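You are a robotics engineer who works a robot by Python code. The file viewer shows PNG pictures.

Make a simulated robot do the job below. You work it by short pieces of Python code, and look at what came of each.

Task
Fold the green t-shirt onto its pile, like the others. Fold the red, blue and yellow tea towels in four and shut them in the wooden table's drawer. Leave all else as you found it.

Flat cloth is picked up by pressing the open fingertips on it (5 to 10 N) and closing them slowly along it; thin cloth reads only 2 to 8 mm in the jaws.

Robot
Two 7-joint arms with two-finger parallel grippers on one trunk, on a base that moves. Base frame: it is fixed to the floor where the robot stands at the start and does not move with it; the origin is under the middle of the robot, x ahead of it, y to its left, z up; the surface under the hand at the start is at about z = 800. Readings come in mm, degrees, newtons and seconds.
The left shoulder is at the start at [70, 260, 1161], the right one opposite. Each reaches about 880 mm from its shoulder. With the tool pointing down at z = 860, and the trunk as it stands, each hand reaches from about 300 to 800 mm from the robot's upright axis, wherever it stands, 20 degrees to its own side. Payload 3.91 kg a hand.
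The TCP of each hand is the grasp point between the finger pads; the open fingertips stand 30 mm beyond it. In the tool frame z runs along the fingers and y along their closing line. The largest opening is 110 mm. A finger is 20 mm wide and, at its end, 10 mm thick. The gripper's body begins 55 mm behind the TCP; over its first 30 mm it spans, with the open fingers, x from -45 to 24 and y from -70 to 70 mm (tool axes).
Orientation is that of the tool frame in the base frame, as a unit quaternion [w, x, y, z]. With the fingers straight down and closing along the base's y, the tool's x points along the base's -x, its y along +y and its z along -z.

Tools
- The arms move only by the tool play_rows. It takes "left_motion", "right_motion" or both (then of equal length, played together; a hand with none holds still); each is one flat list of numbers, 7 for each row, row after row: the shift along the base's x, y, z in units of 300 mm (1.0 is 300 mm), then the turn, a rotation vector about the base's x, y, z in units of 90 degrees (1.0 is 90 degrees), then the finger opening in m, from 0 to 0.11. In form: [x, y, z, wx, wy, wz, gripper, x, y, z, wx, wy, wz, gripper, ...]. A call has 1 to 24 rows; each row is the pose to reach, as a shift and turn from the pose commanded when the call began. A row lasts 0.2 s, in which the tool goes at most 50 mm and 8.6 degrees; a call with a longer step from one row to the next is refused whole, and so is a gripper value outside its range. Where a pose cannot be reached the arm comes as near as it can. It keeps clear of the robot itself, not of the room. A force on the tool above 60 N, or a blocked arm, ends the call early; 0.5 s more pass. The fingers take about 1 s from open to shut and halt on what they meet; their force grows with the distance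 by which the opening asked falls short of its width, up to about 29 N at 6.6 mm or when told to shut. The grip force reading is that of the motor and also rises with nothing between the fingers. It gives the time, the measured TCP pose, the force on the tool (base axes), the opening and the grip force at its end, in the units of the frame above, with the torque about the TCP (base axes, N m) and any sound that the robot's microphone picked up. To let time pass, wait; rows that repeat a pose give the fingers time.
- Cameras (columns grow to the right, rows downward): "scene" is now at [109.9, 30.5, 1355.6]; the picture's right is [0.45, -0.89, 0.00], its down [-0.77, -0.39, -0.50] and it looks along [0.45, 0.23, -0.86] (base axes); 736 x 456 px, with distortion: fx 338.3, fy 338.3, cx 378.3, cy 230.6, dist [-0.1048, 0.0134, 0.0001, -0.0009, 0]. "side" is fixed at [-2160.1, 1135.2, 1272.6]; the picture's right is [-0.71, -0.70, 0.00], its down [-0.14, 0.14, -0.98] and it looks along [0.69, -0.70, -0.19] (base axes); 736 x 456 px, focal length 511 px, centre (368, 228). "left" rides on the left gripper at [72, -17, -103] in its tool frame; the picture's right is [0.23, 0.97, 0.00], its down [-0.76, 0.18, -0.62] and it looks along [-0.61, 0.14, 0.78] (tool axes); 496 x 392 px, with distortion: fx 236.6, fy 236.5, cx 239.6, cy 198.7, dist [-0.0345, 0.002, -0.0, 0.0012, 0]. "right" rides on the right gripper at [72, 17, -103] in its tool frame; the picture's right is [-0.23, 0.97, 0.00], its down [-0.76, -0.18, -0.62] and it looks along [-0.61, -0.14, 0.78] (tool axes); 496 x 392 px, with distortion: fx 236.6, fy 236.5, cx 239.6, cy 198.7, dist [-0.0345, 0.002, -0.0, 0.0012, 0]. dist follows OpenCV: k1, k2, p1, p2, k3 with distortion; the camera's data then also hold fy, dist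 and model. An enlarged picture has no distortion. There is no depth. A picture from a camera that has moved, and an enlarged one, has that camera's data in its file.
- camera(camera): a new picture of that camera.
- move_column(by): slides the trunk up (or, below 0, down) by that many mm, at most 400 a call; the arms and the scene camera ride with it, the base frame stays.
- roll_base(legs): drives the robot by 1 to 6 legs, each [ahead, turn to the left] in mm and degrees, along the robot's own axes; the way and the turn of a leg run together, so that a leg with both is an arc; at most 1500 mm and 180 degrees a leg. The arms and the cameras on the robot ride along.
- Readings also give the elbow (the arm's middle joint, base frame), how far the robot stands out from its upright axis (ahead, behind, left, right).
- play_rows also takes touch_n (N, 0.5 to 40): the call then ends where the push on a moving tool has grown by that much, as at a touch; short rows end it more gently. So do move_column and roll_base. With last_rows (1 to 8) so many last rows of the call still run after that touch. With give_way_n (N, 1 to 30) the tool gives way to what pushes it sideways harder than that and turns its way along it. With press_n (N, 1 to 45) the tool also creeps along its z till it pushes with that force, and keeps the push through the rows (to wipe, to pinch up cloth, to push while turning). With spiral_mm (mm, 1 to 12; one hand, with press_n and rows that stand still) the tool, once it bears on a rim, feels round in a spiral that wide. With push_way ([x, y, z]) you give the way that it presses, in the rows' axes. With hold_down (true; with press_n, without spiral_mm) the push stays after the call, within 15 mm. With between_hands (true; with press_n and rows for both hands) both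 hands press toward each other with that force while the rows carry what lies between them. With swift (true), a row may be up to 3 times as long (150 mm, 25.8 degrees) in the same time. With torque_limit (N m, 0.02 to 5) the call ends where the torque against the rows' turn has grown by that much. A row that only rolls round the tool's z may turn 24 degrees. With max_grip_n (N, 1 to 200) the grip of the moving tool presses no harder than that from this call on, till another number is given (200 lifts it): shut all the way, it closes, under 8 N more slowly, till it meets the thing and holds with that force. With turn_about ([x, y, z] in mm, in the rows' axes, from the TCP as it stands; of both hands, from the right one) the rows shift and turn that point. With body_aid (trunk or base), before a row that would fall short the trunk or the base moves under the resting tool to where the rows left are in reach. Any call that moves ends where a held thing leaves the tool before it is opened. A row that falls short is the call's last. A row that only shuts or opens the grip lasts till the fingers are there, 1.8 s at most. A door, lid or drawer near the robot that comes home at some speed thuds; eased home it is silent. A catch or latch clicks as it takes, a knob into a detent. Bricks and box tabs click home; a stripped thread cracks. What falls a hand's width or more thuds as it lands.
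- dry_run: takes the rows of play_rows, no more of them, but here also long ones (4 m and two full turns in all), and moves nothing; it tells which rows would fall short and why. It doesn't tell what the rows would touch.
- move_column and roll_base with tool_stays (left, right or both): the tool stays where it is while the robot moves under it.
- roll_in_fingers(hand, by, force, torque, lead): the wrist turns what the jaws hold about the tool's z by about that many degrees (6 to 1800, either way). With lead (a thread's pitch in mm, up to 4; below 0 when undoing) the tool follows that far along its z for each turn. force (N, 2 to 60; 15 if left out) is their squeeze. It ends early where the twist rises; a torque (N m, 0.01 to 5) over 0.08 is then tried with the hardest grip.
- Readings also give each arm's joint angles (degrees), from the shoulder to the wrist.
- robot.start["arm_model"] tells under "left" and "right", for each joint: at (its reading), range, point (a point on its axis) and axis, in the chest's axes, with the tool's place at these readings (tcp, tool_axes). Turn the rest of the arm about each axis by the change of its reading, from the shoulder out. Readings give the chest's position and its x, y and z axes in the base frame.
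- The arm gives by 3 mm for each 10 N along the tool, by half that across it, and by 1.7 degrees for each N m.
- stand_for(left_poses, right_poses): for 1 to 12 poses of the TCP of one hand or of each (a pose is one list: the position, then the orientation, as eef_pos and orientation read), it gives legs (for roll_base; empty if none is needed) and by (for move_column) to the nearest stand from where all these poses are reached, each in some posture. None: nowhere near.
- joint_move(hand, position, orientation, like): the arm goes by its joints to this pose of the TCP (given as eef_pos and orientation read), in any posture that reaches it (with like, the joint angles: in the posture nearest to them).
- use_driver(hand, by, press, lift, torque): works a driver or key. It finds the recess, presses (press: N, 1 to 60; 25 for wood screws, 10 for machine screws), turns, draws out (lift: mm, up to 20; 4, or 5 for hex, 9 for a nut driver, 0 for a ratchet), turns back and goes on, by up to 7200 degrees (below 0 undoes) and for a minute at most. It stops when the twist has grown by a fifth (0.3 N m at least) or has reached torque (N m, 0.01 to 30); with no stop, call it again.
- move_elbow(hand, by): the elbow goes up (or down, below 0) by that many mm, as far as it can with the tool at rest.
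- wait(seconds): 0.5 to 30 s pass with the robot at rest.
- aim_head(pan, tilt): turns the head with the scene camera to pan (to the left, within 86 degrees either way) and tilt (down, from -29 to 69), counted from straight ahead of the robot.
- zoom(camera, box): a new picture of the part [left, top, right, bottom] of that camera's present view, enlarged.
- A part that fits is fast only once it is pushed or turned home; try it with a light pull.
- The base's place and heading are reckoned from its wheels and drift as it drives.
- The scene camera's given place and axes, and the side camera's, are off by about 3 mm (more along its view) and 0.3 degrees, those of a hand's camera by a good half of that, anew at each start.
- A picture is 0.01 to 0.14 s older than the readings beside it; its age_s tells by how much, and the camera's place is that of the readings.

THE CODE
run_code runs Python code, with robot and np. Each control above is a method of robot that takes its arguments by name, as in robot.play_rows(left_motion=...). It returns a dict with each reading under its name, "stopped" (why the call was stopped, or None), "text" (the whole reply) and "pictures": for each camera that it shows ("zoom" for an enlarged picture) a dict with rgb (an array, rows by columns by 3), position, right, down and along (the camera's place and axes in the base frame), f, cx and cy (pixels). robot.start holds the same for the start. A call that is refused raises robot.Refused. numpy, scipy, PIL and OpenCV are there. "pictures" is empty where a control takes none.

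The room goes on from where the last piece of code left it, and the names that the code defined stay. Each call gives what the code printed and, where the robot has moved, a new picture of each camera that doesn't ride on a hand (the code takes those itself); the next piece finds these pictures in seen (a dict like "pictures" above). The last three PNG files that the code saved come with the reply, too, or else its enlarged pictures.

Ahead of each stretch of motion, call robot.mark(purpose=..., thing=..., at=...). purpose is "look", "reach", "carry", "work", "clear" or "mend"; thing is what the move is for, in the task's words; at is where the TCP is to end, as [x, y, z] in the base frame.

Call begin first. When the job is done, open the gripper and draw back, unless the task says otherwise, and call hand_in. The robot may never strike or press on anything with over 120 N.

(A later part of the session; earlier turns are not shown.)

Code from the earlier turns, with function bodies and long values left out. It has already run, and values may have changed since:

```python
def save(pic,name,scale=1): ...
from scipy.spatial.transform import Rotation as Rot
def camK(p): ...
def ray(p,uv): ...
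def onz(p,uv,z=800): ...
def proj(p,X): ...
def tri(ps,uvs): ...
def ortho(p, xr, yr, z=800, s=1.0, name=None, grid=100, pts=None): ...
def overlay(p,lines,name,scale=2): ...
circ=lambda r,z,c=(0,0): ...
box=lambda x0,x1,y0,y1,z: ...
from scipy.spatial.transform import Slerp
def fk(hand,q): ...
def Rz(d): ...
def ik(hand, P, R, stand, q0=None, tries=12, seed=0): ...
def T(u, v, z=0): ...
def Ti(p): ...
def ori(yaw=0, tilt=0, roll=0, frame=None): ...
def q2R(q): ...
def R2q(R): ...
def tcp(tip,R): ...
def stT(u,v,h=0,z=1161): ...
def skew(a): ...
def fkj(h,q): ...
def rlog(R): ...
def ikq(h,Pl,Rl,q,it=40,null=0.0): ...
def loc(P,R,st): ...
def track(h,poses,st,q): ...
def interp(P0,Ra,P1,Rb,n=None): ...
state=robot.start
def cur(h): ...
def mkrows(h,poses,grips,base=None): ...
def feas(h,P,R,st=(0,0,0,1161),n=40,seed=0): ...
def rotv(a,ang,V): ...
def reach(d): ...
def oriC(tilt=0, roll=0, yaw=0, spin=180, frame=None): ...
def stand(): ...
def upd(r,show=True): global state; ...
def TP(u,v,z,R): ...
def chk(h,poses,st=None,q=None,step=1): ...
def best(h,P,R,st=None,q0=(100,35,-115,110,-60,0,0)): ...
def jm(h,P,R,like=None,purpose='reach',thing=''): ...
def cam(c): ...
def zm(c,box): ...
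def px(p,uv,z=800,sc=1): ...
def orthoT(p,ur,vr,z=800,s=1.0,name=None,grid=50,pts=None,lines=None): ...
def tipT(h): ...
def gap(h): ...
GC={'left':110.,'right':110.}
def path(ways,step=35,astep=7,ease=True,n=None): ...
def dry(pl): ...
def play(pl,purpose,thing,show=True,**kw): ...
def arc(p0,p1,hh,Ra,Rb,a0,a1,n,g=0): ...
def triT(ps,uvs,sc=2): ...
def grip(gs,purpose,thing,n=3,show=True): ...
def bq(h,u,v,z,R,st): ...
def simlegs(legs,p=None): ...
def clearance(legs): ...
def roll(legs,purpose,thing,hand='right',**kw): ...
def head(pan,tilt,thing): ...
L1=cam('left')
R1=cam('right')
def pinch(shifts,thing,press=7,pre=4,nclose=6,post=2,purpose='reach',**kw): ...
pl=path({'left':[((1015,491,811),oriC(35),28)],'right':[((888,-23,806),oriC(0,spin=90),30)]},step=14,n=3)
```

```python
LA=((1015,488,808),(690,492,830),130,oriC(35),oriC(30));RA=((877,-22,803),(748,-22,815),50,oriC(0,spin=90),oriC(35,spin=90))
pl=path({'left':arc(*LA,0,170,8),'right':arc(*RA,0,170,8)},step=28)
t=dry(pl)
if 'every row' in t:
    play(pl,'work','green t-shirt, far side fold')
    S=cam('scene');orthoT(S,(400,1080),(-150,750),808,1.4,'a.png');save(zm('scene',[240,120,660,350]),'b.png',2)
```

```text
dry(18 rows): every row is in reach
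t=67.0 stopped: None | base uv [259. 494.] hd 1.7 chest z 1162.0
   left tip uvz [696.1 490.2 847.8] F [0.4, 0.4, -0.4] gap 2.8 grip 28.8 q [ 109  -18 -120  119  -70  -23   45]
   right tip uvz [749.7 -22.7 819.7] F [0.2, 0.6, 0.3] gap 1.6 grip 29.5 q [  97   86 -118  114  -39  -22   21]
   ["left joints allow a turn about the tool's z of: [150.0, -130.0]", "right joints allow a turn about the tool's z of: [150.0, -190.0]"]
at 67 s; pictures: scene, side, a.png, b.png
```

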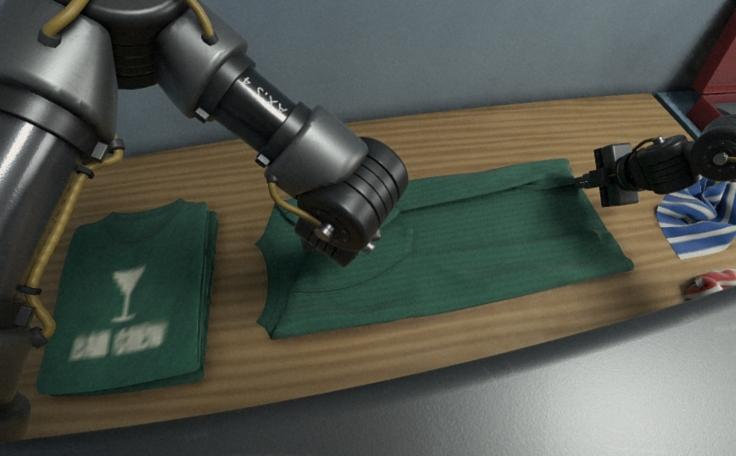

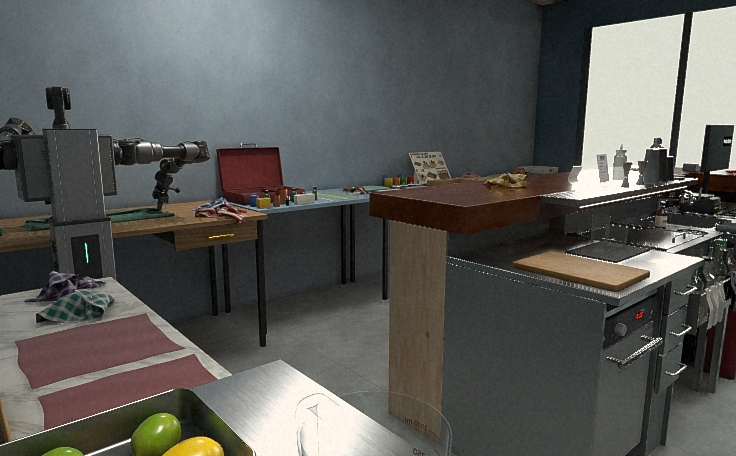

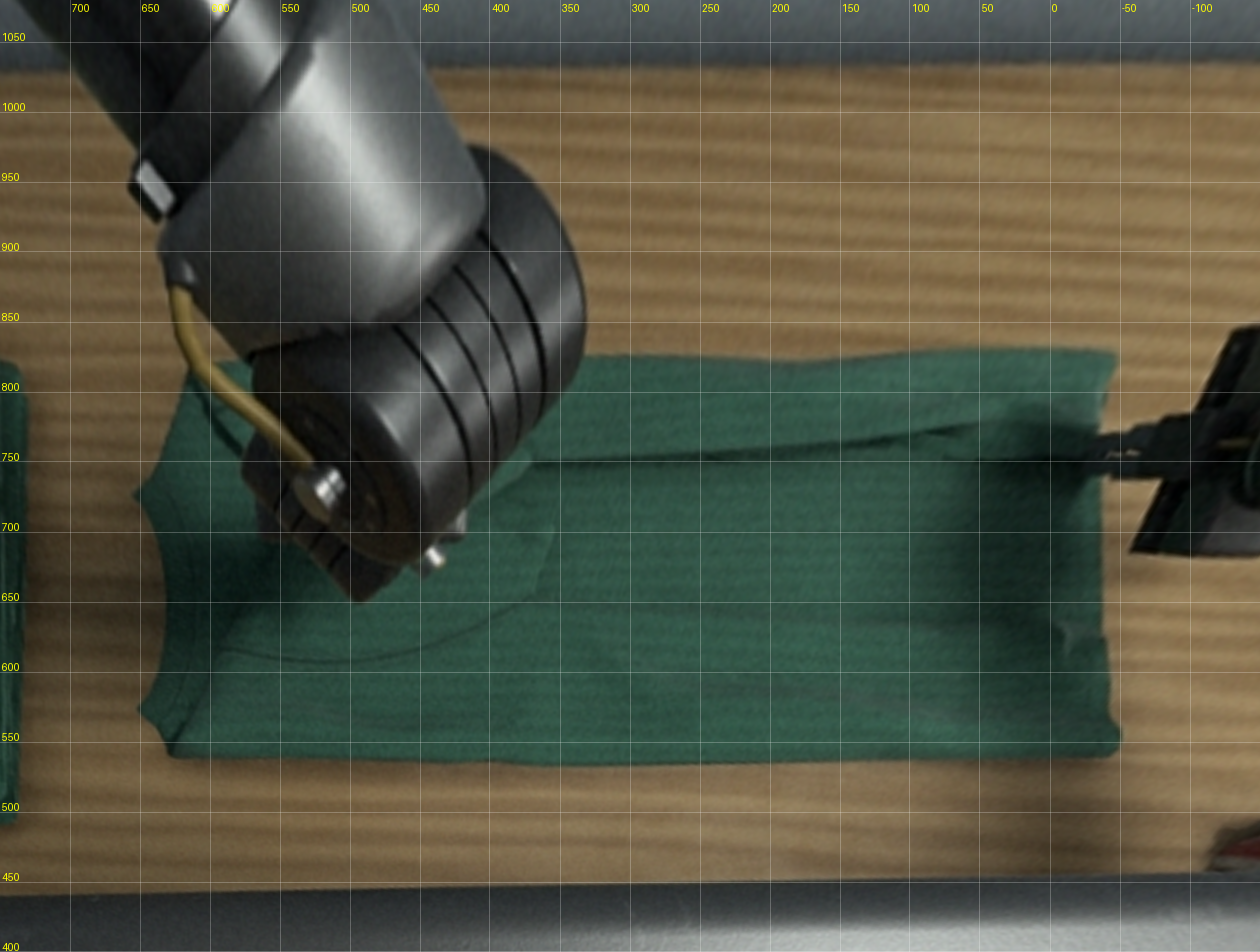

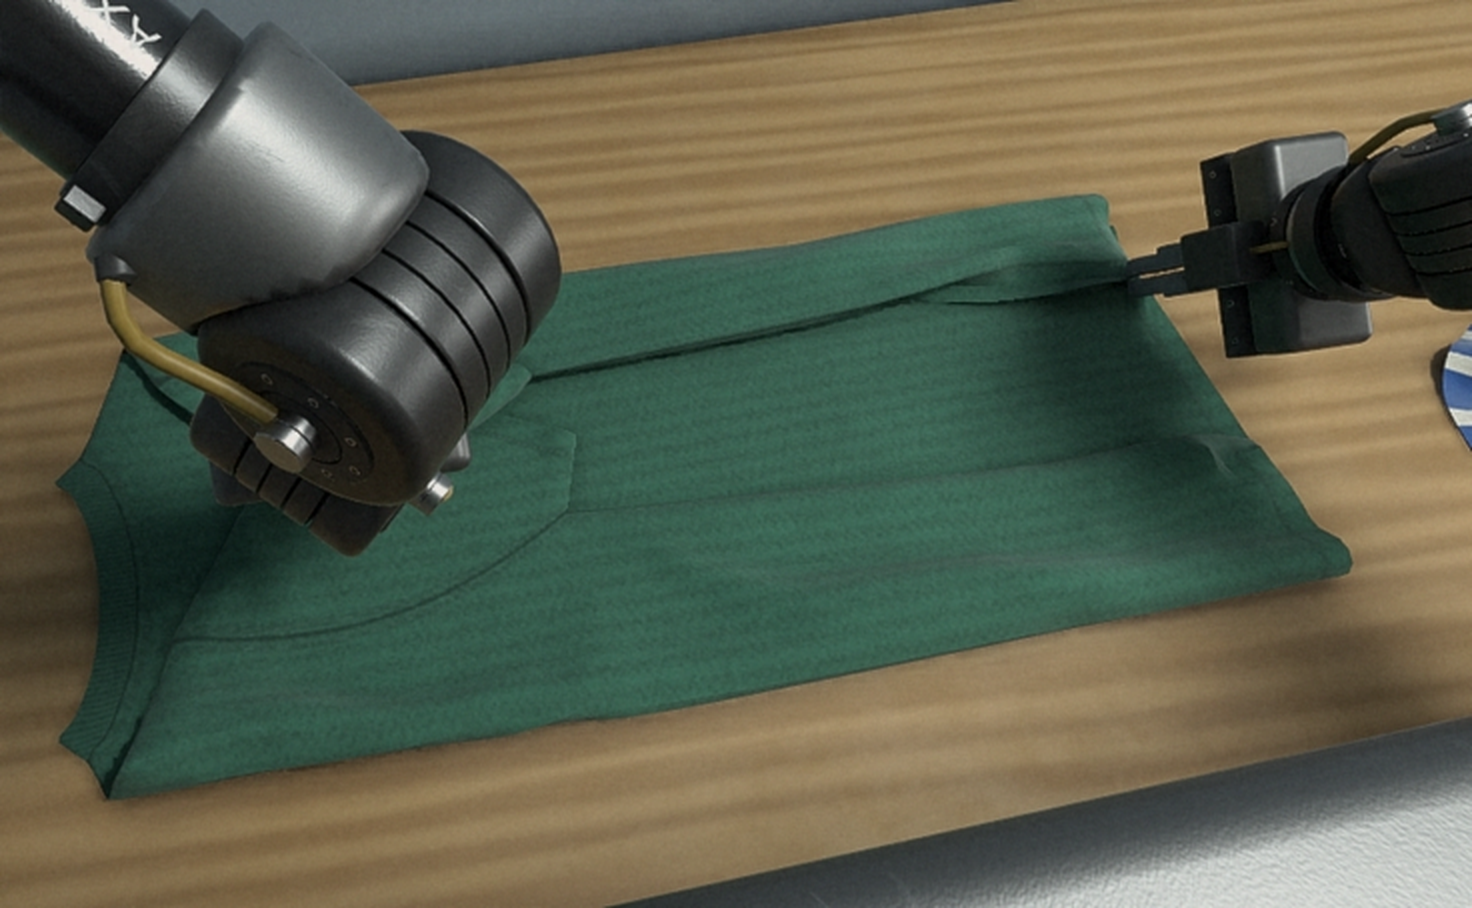

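```python
pl=path({'left':[((672,490,828),oriC(27),0)],'right':[((732,-24,815),oriC(33,spin=90),0)]},step=10,n=3)
dry(pl);play(pl,'work','green t-shirt, far side fold',show=False)
pl=path({'left':[((671,490,829),oriC(27),24),((662,490,858),oriC(22),30),((690,560,935),oriC(5),34)],
         'right':[((722,-24,815),oriC(30,spin=90),24),((694,-26,822),oriC(20,spin=90),30),((690,20,930),oriC(5,spin=120),34)]},step=22)
dry(pl);play(pl,'clear','green t-shirt')
S=cam('scene');orthoT(S,(400,1080),(-150,750),812,1.4,'a.png');save(zm('scene',[240,120,660,350]),'b.png',2)
```

```text
dry(3 rows): every row is in reach
dry(10 rows): every row is in reach
t=71.1 stopped: None | base uv [259. 494.] hd 1.7 chest z 1161.8
   left tip uvz [689.9 561.  935.1] F [0.4, 0.1, -0.3] gap 34.4 grip 0.1 q [ 117    7 -110  119  -64   11   19]
   right tip uvz [689.8  20.  930.2] F [-0.1, 0.4, 0.3] gap 34.8 grip 0.1 q [ 125   72 -121  118  -84    7   15]
   ["left joints allow a turn about the tool's z of: [190.0, -150.0]", "right joints allow a turn about the tool's z of: [150.0, -180.0]"]
at 71 s; pictures: scene, side, a.png, b.png
```

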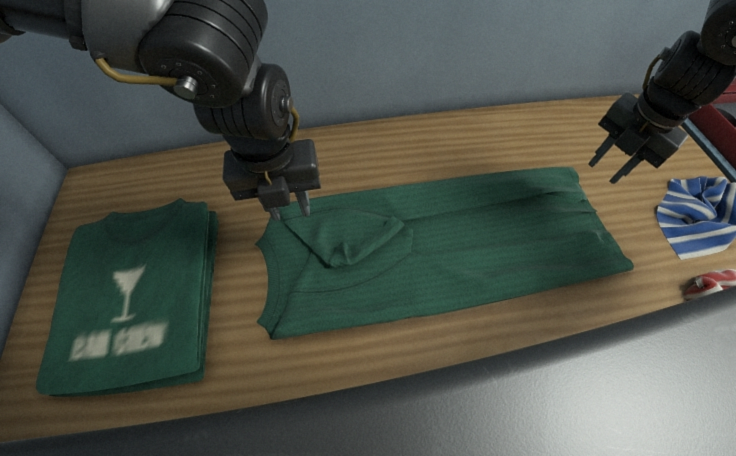

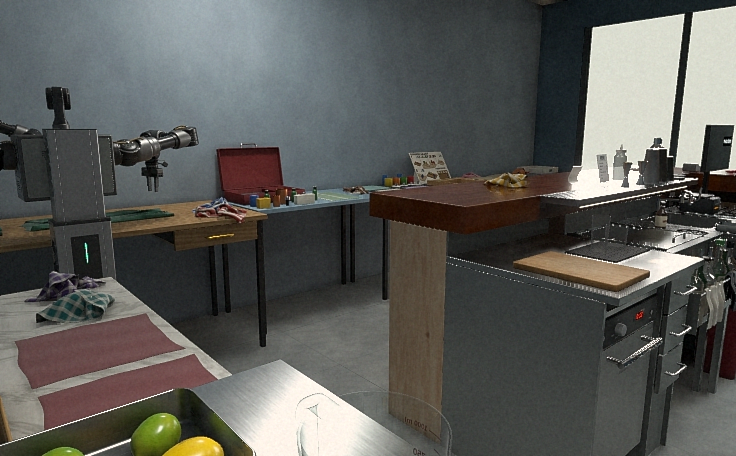

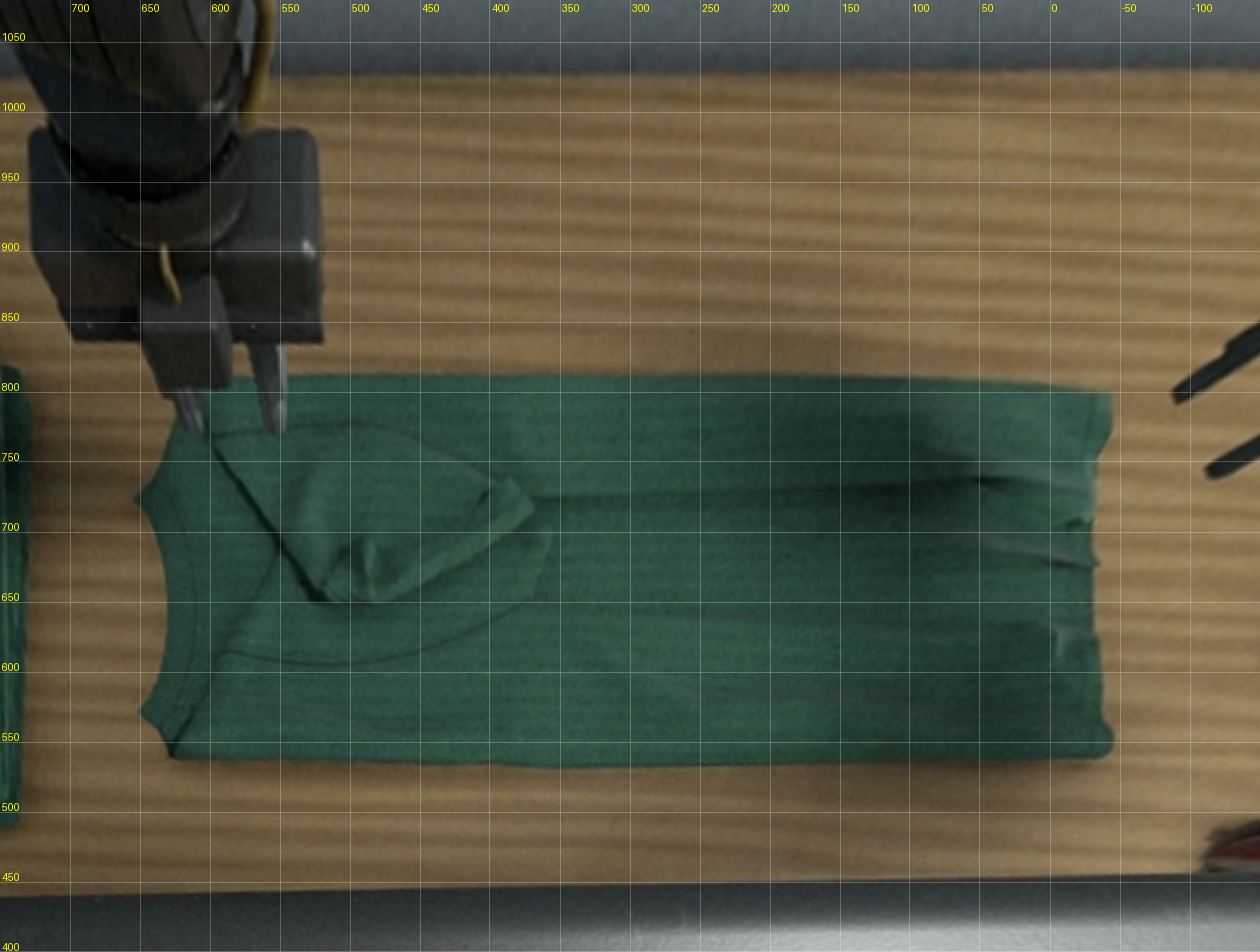

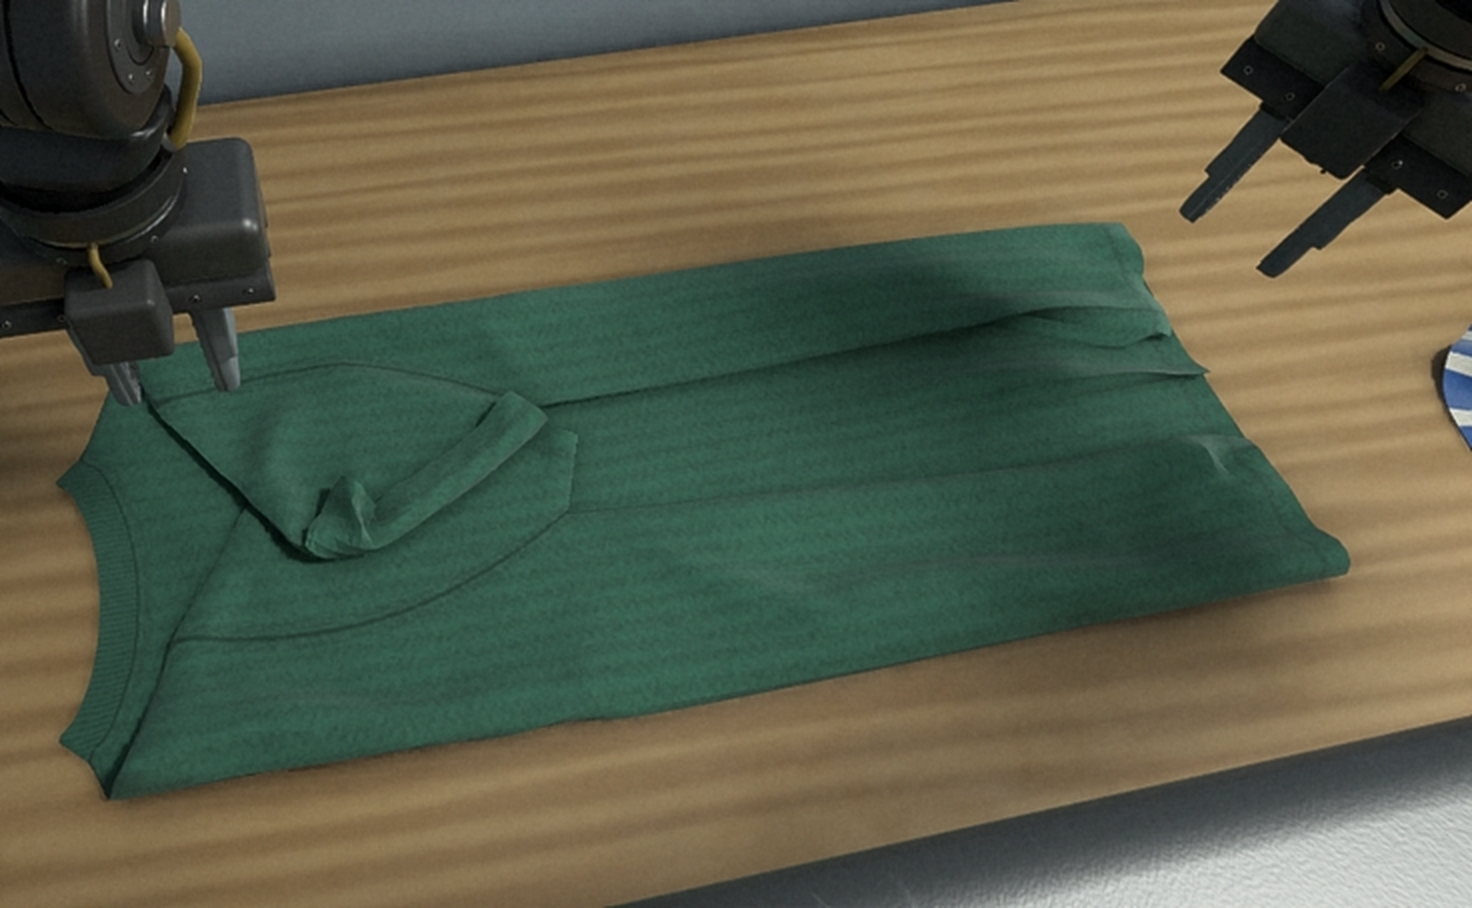

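```python
def capsules(h,q,st):
    e,R,P,J=fkj(h,np.array(q,float));W=lambda p:Rz(st[2])@p+np.array([st[0],st[1],st[3]])
    t=lambda a:e+R@np.array(a,float)
    return [(W(P[1]),W(P[3]),52),(W(P[3]),W(P[4]),48),(W(P[4]),W(P[5]),45),(W(P[5]),W(t([0,0,-100])),42),(W(t([-10,-50,-80])),W(t([-10,50,-80])),36),(W(t([40,0,-120])),W(t([72,0,-108])),28),(W(t([0,0,-60])),W(t([0,0,25])),14)]
def segd(a,b,c,d):
    s=np.linspace(0,1,12)[:,None];A=a+(b-a)*s;B=c+(d-c)*s
    return np.min(np.linalg.norm(A[:,None]-B[None],axis=2))
def armgap(qa,qb,st):
    return round(min(segd(a,b,c,d)-r1-r2 for a,b,r1 in capsules('left',qa,st) for c,d,r2 in capsules('right',qb,st)))
def both(Lp,Rp,st,tag=''):
    s=stT(*st);a=bq('left',*Lp,s);b=bq('right',*Rp,s);print(tag,st,'L',float(a[0]),a[1],'R',float(b[0]),b[1],'gap',armgap(a[1],b[1],s))
for st in [(211,455,-44),(211,455,-52),(211,410,-45),(211,410,-52),(211,370,-45)]:
    for t in (0,15,25): both((782,-15,803,oriC(t)),(558,-15,803,oriC(0)),st,'start t%d'%t)
for st in [(110,500,0),(119,547,0),(119,547,5),(150,520,0)]:
    both((782,595,825,oriC(10)),(558,595,825,oriC(0)),st,'end')
for st in [(211,410,-45),(119,500,-45),(119,500,-20),(119,500,0)]:
    both((782,290,1070,oriC(15)),(558,290,1070,oriC(0)),st,'apex')
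```

```text
start t0 (211, 455, -44) L 177.4 [107, 0, -144, 74, -8, 30, 60] R 0.0 [95, 7, -115, 77, -67, 11, -63] gap -4
start t15 (211, 455, -44) L 24.2 [87, -20, -144, 21, -58, 31, 10] R 0.0 [95, 7, -115, 77, -67, 11, -63] gap 18
start t25 (211, 455, -44) L 22.1 [90, -20, -144, 31, -58, 19, 16] R 0.0 [95, 7, -115, 77, -67, 11, -63] gap -4
start t0 (211, 455, -52) L 34.6 [96, -1, -144, 45, -43, 41, 26] R 0.1 [94, -6, -116, 63, -68, 16, -71] gap 62
start t15 (211, 455, -52) L 1.0 [87, -13, -144, 21, -64, 33, 8] R 0.1 [94, -6, -116, 63, -68, 16, -71] gap 13
start t25 (211, 455, -52) L 0.2 [86, -13, -126, 20, -73, 5, 1] R 0.1 [94, -6, -116, 63, -68, 16, -71] gap -3
start t0 (211, 410, -45) L 19.7 [84, -17, -144, 9, -67, 51, -4] R 0.0 [96, 3, -115, 81, -67, 9, -56] gap 46
start t15 (211, 410, -45) L 0.1 [89, -15, -134, 26, -67, 23, 4] R 0.0 [96, 3, -115, 81, -67, 9, -56] gap 23
start t25 (211, 410, -45) L 0.2 [86, -13, -113, 29, -75, -8, 0] R 0.0 [96, 3, -115, 81, -67, 9, -56] gap 8
start t0 (211, 410, -52) L 0.2 [91, 0, -127, 32, -69, 31, 0] R 0.1 [95, -7, -115, 70, -67, 13, -63] gap 81
start t15 (211, 410, -52) L 0.1 [91, 3, -115, 47, -73, 3, 9] R 0.1 [95, -7, -115, 70, -67, 13, -63] gap 42
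start t25 (211, 410, -52) L 0.1 [90, 1, -116, 53, -76, -9, 16] R 0.1 [95, -7, -115, 70, -67, 13, -63] gap 3
start t0 (211, 370, -45) L 0.2 [91, -5, -126, 33, -69, 30, -1] R 0.0 [96, 0, -114, 86, -66, 8, -49] gap 80
start t15 (211, 370, -45) L 0.1 [91, -2, -115, 49, -73, 2, 8] R 0.0 [96, 0, -114, 86, -66, 8, -49] gap 39
start t25 (211, 370, -45) L 0.1 [90, -3, -115, 55, -75, -9, 15] R 0.0 [96, 0, -114, 86, -66, 8, -49] gap 5
end (110, 500, 0) L 0.0 [94, 2, -112, 57, -67, 7, -33] R 0.1 [99, -16, -111, 83, -67, 11, 10] gap 26
end (119, 547, 0) L 0.1 [93, -4, -113, 53, -68, 8, -30] R 0.0 [99, -9, -112, 94, -66, 8, 13] gap 28
end (119, 547, 5) L 0.1 [92, -14, -116, 39, -68, 13, -37] R 0.0 [100, -4, -112, 100, -66, 6, 18] gap 1
end (150, 520, 0) L 0.0 [95, 4, -112, 70, -67, 3, -22] R 0.1 [100, -14, -111, 95, -66, 7, 19] gap 52
apex (211, 410, -45) L 0.0 [140, 35, -125, 118, -77, 21, 29] R 6.6 [137, -20, -97, 93, -59, 42, -12] gap 51
apex (119, 500, -45) L 0.0 [130, 24, -128, 84, -77, 23, 7] R 21.8 [123, -20, -95, 67, -81, 33, -45] gap 58
apex (119, 500, -20) L 1.4 [120, -20, -144, 38, -64, 52, -9] R 0.0 [131, 5, -112, 97, -66, 39, -18] gap -16
apex (119, 500, 0) L 99.8 [128, -20, -144, 59, -10, 42, 22] R 0.0 [136, 30, -114, 120, -71, 34, -3] gap 42
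at 71 s; pictures: none, as the robot has not moved
```

```python
def sim2(seq,qa,qb,z=1162,verbose=True):
    # seq: list of (Ltip,LR,Rtip,RR,(u0,v0,h)); linear interpolation between entries
    worst=[0,0,999]
    for k,(a,b) in enumerate(zip(seq[:-1],seq[1:])):
        n=8;eL=eR=0;g=999
        sl=Slerp([0,1],Rot.from_matrix(np.array([a[1],b[1]])));sr=Slerp([0,1],Rot.from_matrix(np.array([a[3],b[3]])))
        for s in np.linspace(0,1,n+1)[1:]:
            mix=lambda i:np.array(a[i],float)*(1-s)+np.array(b[i],float)*s
            st=stT(*mix(4)[:3],z if len(a[4])==3 else mix(4)[3])
            e1,qa,_=ikq('left',*loc(*TP(*mix(0),sl(s).as_matrix()),st),qa,it=25,null=6)
            e2,qb,_=ikq('right',*loc(*TP(*mix(2),sr(s).as_matrix()),st),qb,it=25,null=6)
            eL=max(eL,e1);eR=max(eR,e2);g=min(g,armgap(qa,qb,st))
        if verbose: print(k,'errL %.0f errR %.0f gap %d'%(eL,eR,g),np.round(qa).astype(int),np.round(qb).astype(int))
    return qa,qb
def hf(v,z,st,tl=0,tr=0,ro=0): return ((782,v,z),oriC(tl,ro),(558,v,z),oriC(tr,ro),st)
A=(205,395,-52)
mv1=[-75,28];mv2=[-60,22]
B=tuple(simlegs([mv1],A)[-1]);C=tuple(simlegs([mv2],B)[-1]);print(B,C)
for z in (1162,1230):
    qa=best('left',*TP(782,-15,803,oriC(5)),st=stT(*A,z))[1];qb=best('right',*TP(558,-15,803,oriC(0)),st=stT(*A,z))[1]
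    sim2([hf(-15,803,A,5),hf(80,920,A,5),hf(190,1020,A,0),hf(190,1020,B,0),hf(300,1090,B,0),hf(400,1020,B,0),hf(400,1020,C,0),hf(500,930,C,0),hf(595,830,C,0)],qa,qb,z)
```

```text
(np.float64(146.48489578700486), np.float64(440.7170098551559), np.float64(-24.000000000000068)) (np.float64(88.38077422353247), np.float64(454.13140329745465), np.float64(-2.0000000000000666))
0 errL 0 errR 0 gap 69 [ 108   25 -116   84  -76   14   19] [ 110  -13 -107   84  -70   21  -43]
1 errL 0 errR 6 gap 71 [ 128   39 -122  102  -77   27   20] [123 -20 -96  87 -72  31 -31]
2 errL 17 errR 0 gap 24 [ 111  -20 -144   28  -72   61  -15] [ 125    8 -111  103  -67   30  -19]
3 errL 15 errR 0 gap 18 [ 126   -4 -139   54  -71   58  -14] [ 134   -5 -106   95  -65   42  -11]
4 errL 0 errR 0 gap 49 [ 123   18 -126   81  -71   35   -7] [ 129  -19 -104   90  -61   36   -1]
5 errL 34 errR 0 gap -23 [ 114  -20 -144   36  -52   60  -16] [ 126    5 -111  102  -65   31    6]
6 errL 30 errR 0 gap -39 [ 101  -17 -144   25  -69   56  -40] [ 115  -11 -112   90  -63   24   10]
7 errL 4 errR 18 gap -30 [  95   -2 -134   37  -64   37  -42] [ 88 -20 -95  66 -81   0  -6]
0 errL 0 errR 0 gap 69 [  98   26 -110   81  -76    5   17] [  99  -14 -107   81  -72   12  -46]
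1 errL 0 errR 10 gap 71 [ 118   41 -118  104  -76   18   22] [107 -20 -91  88 -81  16 -33]
2 errL 10 errR 0 gap 34 [ 104  -20 -144   27  -68   57  -13] [ 116    8 -111  105  -67   21  -17]
3 errL 5 errR 0 gap 41 [ 119    1 -129   60  -72   44  -10] [ 126   -5 -106   99  -65   32   -8]
4 errL 0 errR 0 gap 75 [ 115   20 -123   83  -69   26   -5] [ 119  -20 -106   91  -62   27    0]
5 errL 30 errR 0 gap -10 [ 108  -20 -144   36  -50   55  -15] [ 117    4 -112  104  -65   22    7]
6 errL 26 errR 0 gap -36 [  94  -17 -144   22  -65   52  -38] [ 105  -12 -114   88  -64   16    8]
7 errL 3 errR 20 gap -35 [  87   -5 -140   29  -57   40  -41] [ 77 -20 -92  60 -81 -12 -13]
at 71 s; pictures: none, as the robot has not moved
```

```python
def hf(v,z,st,tl=0,rl=0,tr=0,rr=0): return ((782,v,z),oriC(tl,rl),(558,v,z),oriC(tr,rr),st)
A=(205,405,-52)
mv1=[-130,26];mv2=[35,29]
B=tuple(simlegs([mv1],A)[-1]);C=tuple(simlegs([mv2],B)[-1]);print(np.round(B),np.round(C))
for z in (1162,):
    qa=best('left',*TP(782,-15,803,oriC(8)),st=stT(*A,z))[1];qb=best('right',*TP(558,-15,803,oriC(8)),st=stT(*A,z))[1]
    sim2([hf(-15,803,A,8,0,8,0),hf(80,915,A,10,-5,10,10),hf(200,1010,A,15,-15,15,20),hf(200,1010,B,15,-15,15,20),hf(300,1080,B,15,-20,15,20),hf(400,1020,B,12,-25,15,20),hf(400,1020,C,12,-25,15,20),hf(500,930,C,10,-30,15,10),hf(595,830,C,10,-35,15,0)],qa,qb,z)
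```

```text
[105. 486. -26.] [139. 479.   3.]
0 errL 0 errR 0 gap 80 [ 107   27 -113   90  -75    4   25] [ 103   -1 -100   93  -64   12  -44]
1 errL 0 errR 0 gap 86 [ 127   47 -116  124  -75    1   38] [110  -3 -91 103 -57  16 -24]
2 errL 0 errR 0 gap 94 [ 110   -5 -118   46  -64   23   -4] [111  26 -99 104 -59  16 -27]
3 errL 0 errR 0 gap 94 [ 118   17 -107   74  -67   15    0] [119  14 -94 104 -60  21 -13]
4 errL 0 errR 0 gap 97 [ 113   37 -105   94  -62    8   -1] [114   1 -96 104 -56  10  -3]
5 errL 0 errR 0 gap 104 [ 109   -5 -103   61  -57   21  -14] [122  30 -98 141 -62   1  30]
6 errL 0 errR 0 gap 104 [  97   13 -100   75  -52   14  -22] [ 115    2 -107  126  -64   -7   37]
7 errL 0 errR 0 gap 102 [ 84  26 -97  75 -46  13 -37] [ 101  -20 -111   97  -71   -6   30]
at 71 s; pictures: none, as the robot has not moved
```

```python
legs=[[-128,0],[0,-53.7],[108,0]];clearance(legs)
roll(legs,'reach','green t-shirt, hem')
head(14,60,'green t-shirt')
S=cam('scene');orthoT(S,(400,1080),(-150,750),808,1.4,'a.png')
```

```text
end [197.9 404.7 -52. ] column (array([-70., 377.]), array([252., 690.])) arms (array([-233., -220.]), array([687., 780.]))
t=76.2 stopped: None | base uv [191. 401.] hd -52.4 chest z 1161.9
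   left tip uvz [498.9  93.4 935.2] F [0.4, -0.5, -0.2] gap 34.4 grip 0.0 q [ 117    7 -110  118  -64   11   19]
   right tip uvz [  62.1 -225.3  930.2] F [0.1, 0.3, 0.5] gap 34.8 grip 0.1 q [ 125   72 -121  118  -84    6   15]
at 78 s; pictures: scene, side, a.png
```

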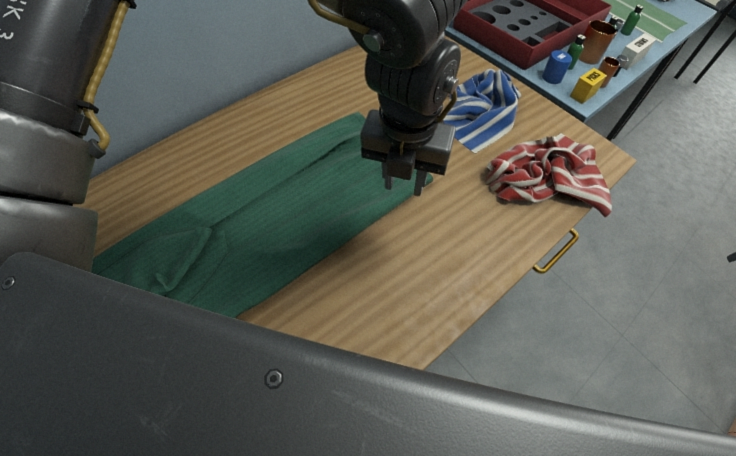

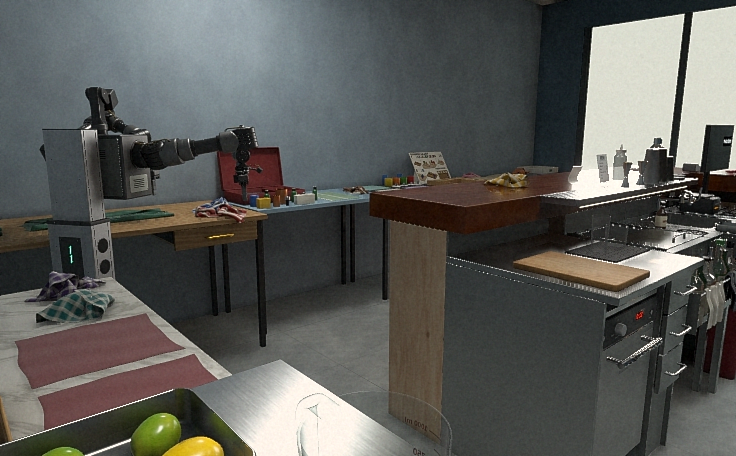

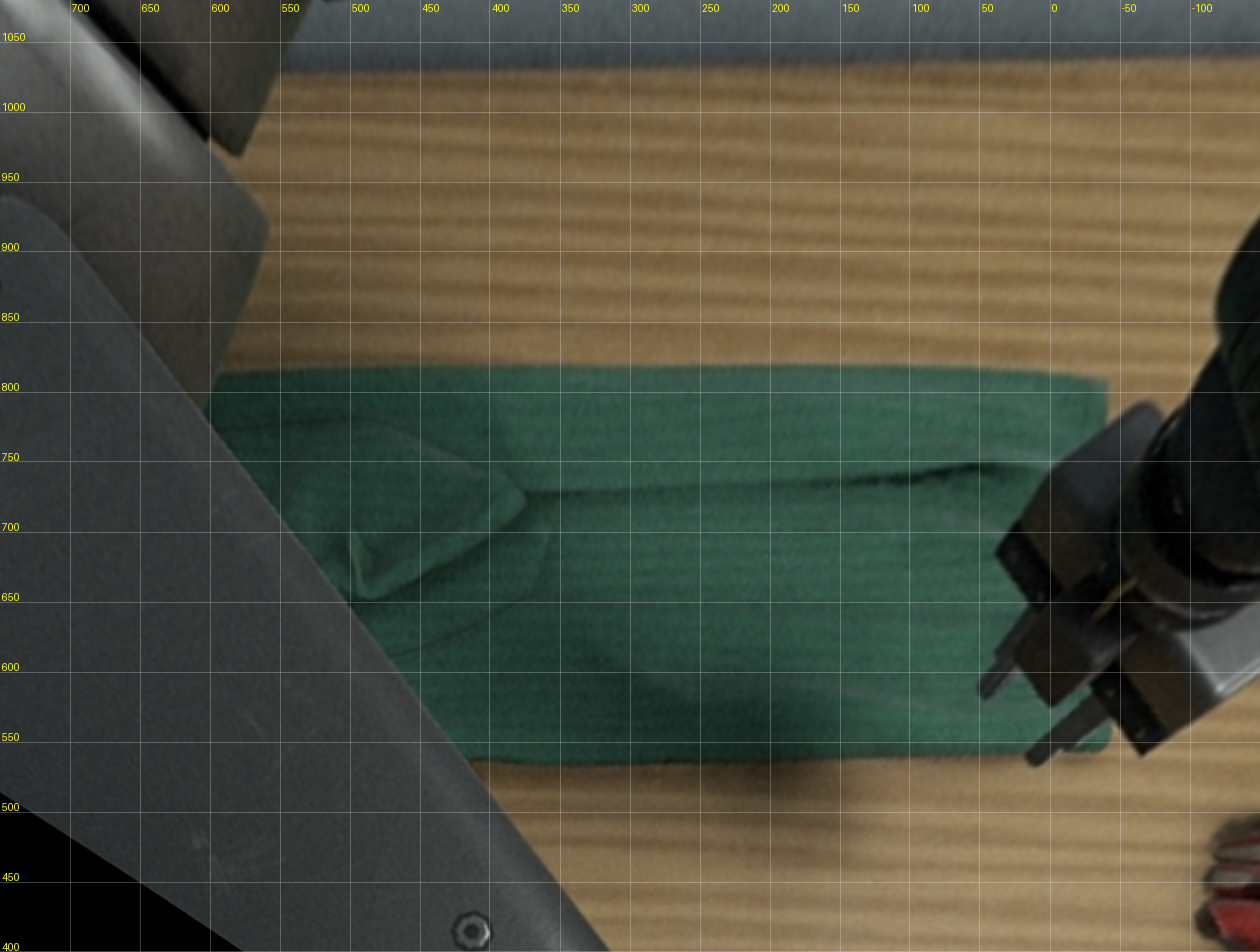

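```python
pl=path({'left':[((700,20,915),oriC(8,spin=165),36),((770,-4,845),oriC(10),36)],'right':[((440,-80,925),oriC(8,spin=150),36),((574,-8,845),oriC(10),36)]},step=40,astep=8)
dry(pl);play(pl,'reach','green t-shirt, hem')
L1=cam('left');R1=cam('right');save(L1,'l.png',2);save(R1,'r.png',2)
print(armgap(state['left_joint angles'],state['right_joint angles'],stand()))
```

```text
dry(17 rows): every row is in reach
t=81.3 stopped: None | base uv [191. 401.] hd -52.4 chest z 1161.8
   left tip uvz [770.2  -3.6 844.8] F [0.1, -0.5, -0.2] gap 34.4 grip 0.1 q [ 100    8 -127   59  -66   17   16]
   right tip uvz [574.6  -8.  845.2] F [0.0, 0.2, 0.2] gap 34.8 grip 0.0 q [ 103   -7 -120   78  -52   13  -53]
   ["left joints allow a turn about the tool's z of: [200.0, -170.0]", "right joints allow a turn about the tool's z of: [240.0, -130.0]"]
51
at 81 s; pictures: scene, side, l.png, r.png
```

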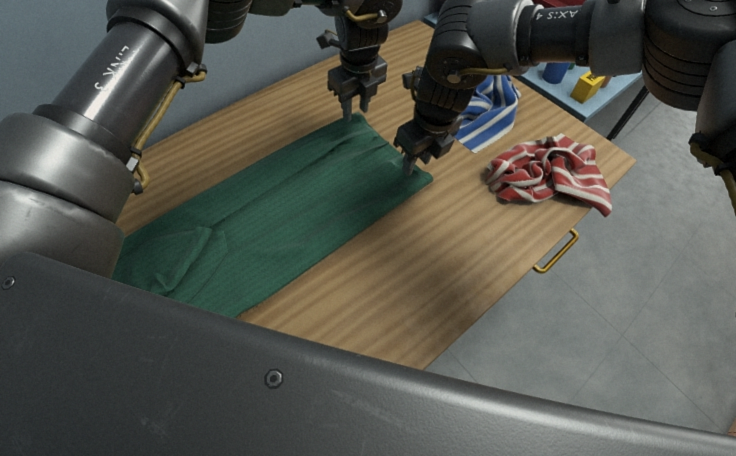

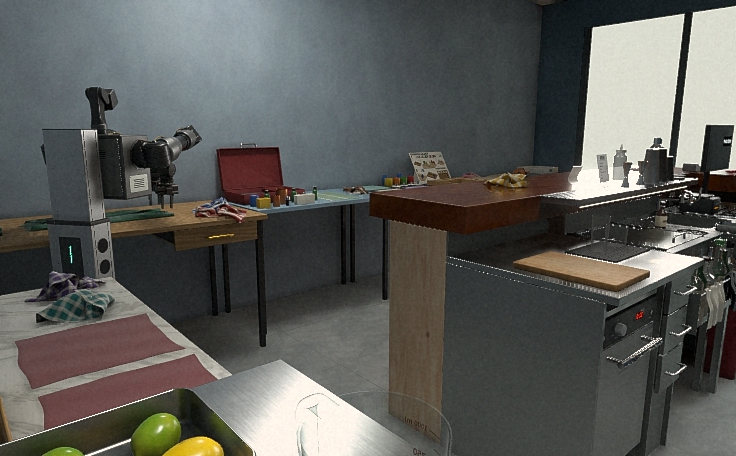

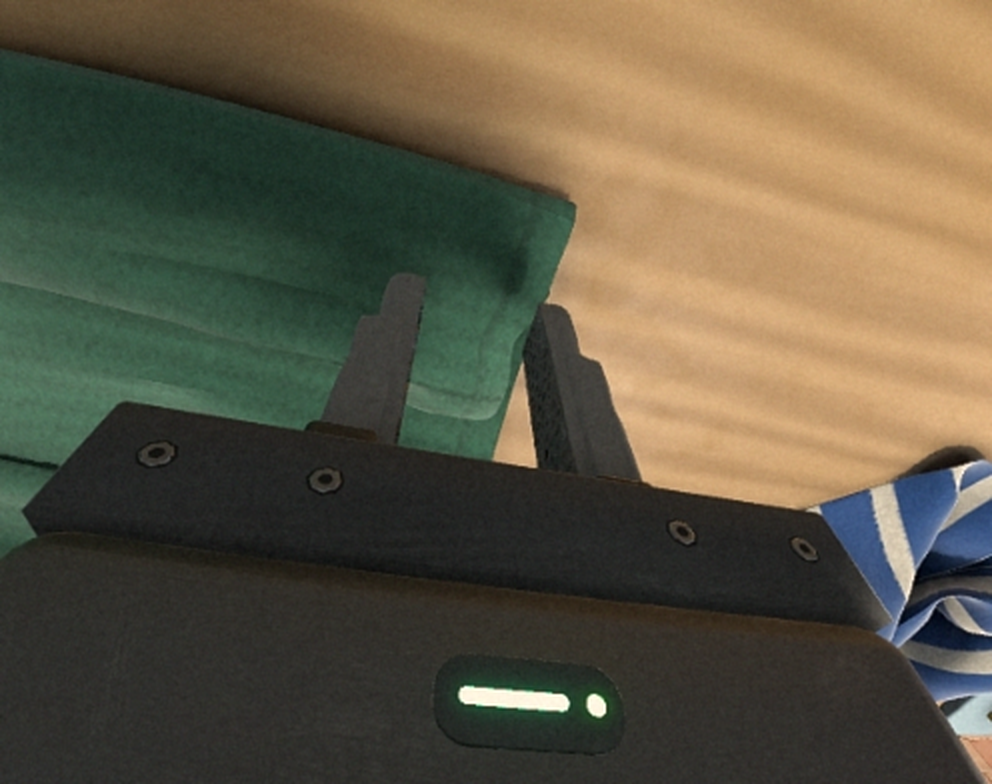

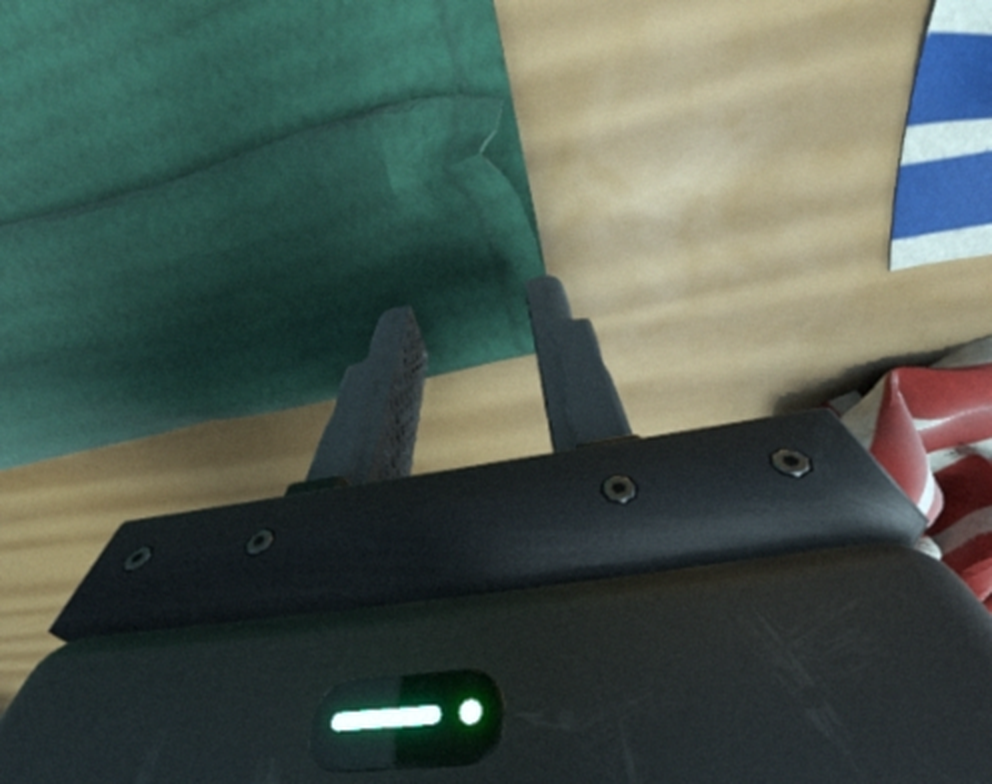

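```python
print(px(L1,[(576,205),(548,295),(500,415)],812,2),px(L1,[(548,295),(495,455)],804,2))
print(px(R1,[(495,0),(530,200),(543,270)],803,2),px(R1,[(500,100),(480,155),(515,195),(530,355),(0,470)],812,2))
```

```text
[[807.7 -31.6 812. ]
 [774.2 -31.3 812. ]
 [718.2 -26.3 812. ]] [[772.2 -33.3 804. ]
 [691.5 -31.3 804. ]]
[[662.2 -31.3 803. ]
 [601.7 -31.5 803. ]
 [575.4 -31.9 803. ]] [[634.5 -27.1 812. ]
 [620.3 -17.3 812. ]
 [605.4 -26.4 812. ]
 [544.9 -20.9 812. ]
 [538.5 254.8 812. ]]
at 81 s; pictures: none, as the robot has not moved
```

```python
GC['left']=GC['right']=35
pl=path({'left':[((775,-3,810),oriC(8),35)],'right':[((571,-3,810),oriC(8),35)]},step=14,n=4)
dry(pl);play(pl,'reach','green t-shirt, hem',show=False)
r=pinch({'left':(0,13),'right':(0,13)},'green t-shirt, hem',press=8,nclose=7)
save(zm('left',[120,40,380,240]),'l.png',2);save(zm('right',[100,40,360,240]),'r.png',2)
```

```text
dry(4 rows): every row is in reach
t=85.5 stopped: None | base uv [191. 401.] hd -52.4 chest z 1161.9
   left tip uvz [774.3   8.6 805.8] F [0.4, -3.0, 8.0] gap 4.8 grip 6.2 q [  96   10 -126   58  -63   15   14]
   right tip uvz [570.1   9.3 805.7] F [-1.2, -1.4, 9.8] gap 4.0 grip 29.1 q [  99  -10 -122   76  -53   11  -53]
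   ["left joints allow a turn about the tool's z of: [200.0, -170.0]", "right joints allow a turn about the tool's z of: [240.0, -130.0]"]
at 86 s; pictures: scene, side, l.png, r.png
```

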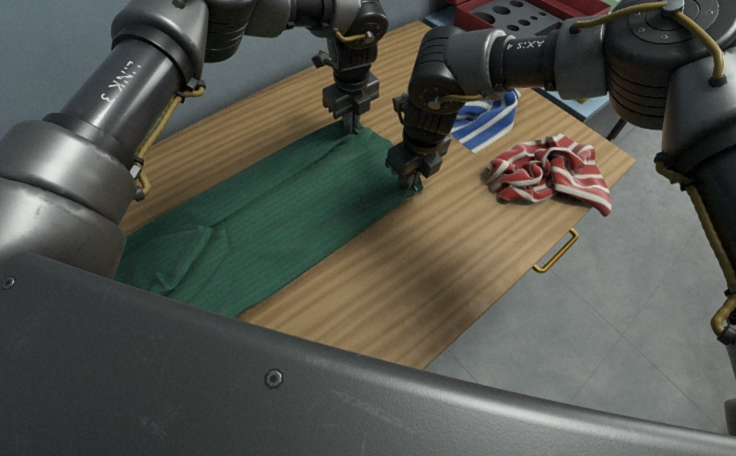

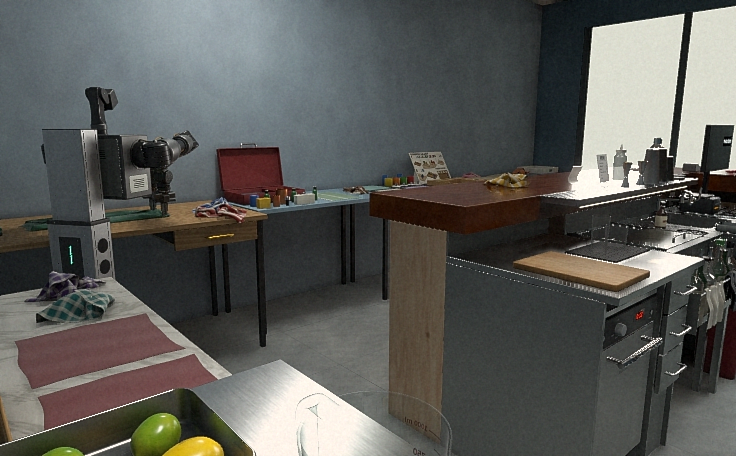

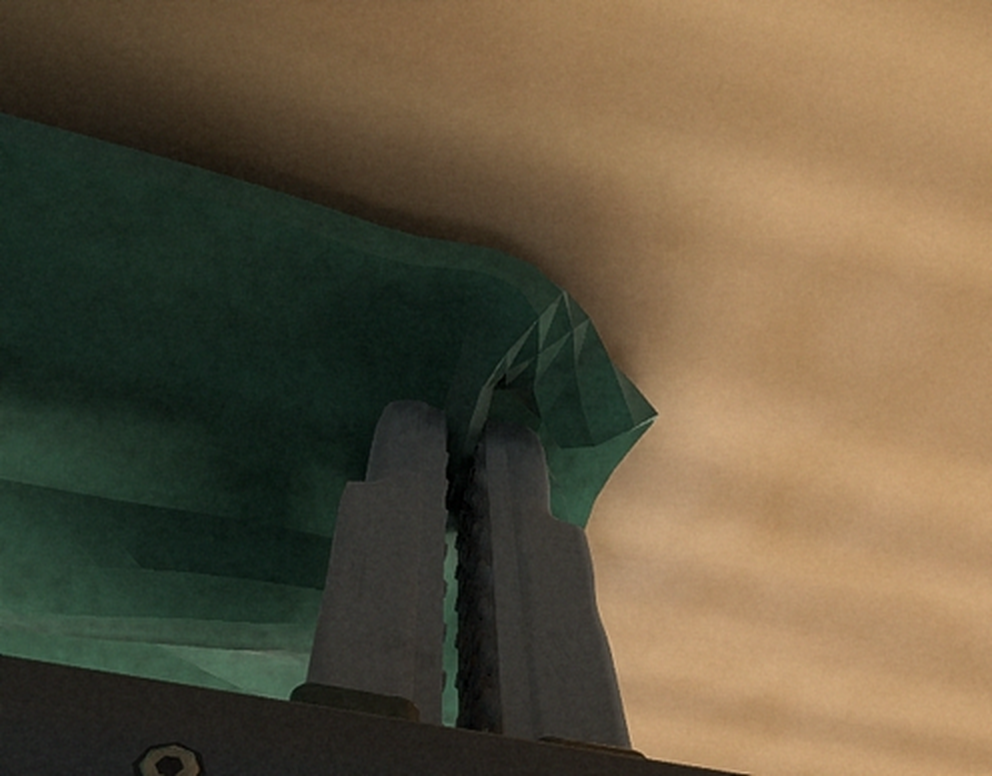

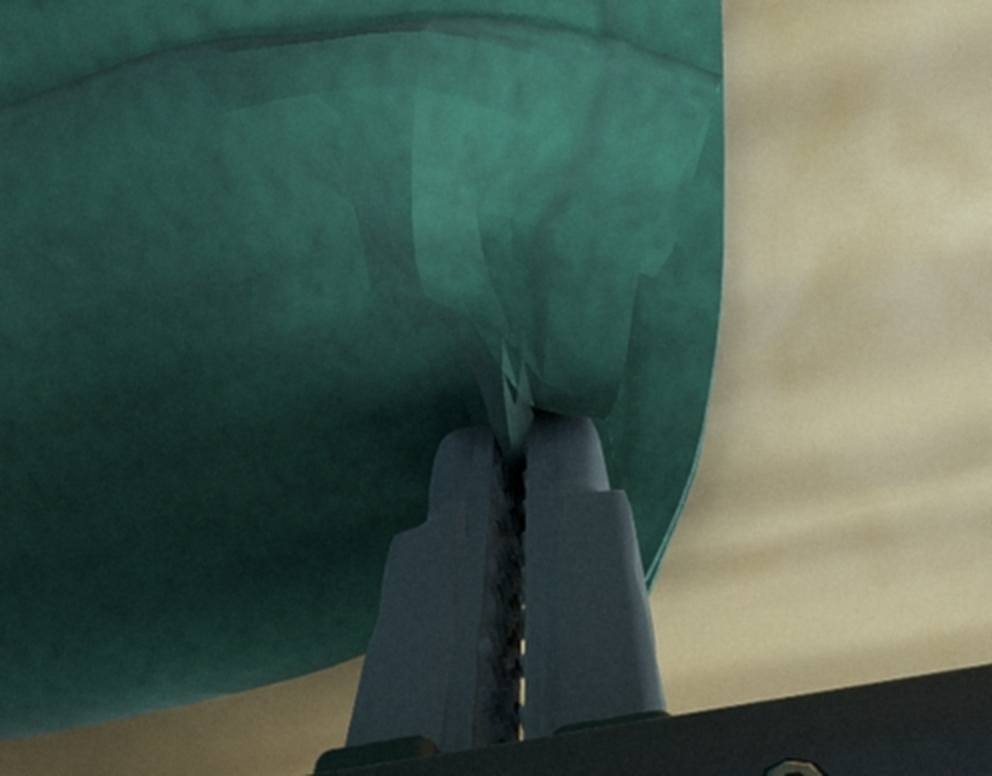

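```python
pl=path({'left':[((774,22,835),oriC(8,0),0),((774,65,880),oriC(10,-4),0)],'right':[((570,22,835),oriC(8,0),0),((570,65,880),oriC(10,6),0)]},step=25)
dry(pl);play(pl,'work','green t-shirt, half fold')
save(zm('scene',[230,70,470,220]),'a.png',2);save(zm('side',[100,170,200,235]),'b.png',2)
```

```text
dry(6 rows): every row is in reach
t=87.3 stopped: None | base uv [191. 401.] hd -52.4 chest z 1161.8
   left tip uvz [775.1  66.6 876. ] F [0.3, -0.3, -0.5] gap 4.4 grip 6.1 q [ 106   23 -120   85  -68    6   24]
   right tip uvz [571.   66.  876.8] F [0.4, 0.1, 0.0] gap 3.6 grip 28.8 q [ 105   -8 -112   85  -55   14  -45]
   ["left joints allow a turn about the tool's z of: [200.0, -150.0]", "right joints allow a turn about the tool's z of: [230.0, -140.0]"]
at 88 s; pictures: scene, side, a.png, b.png
```

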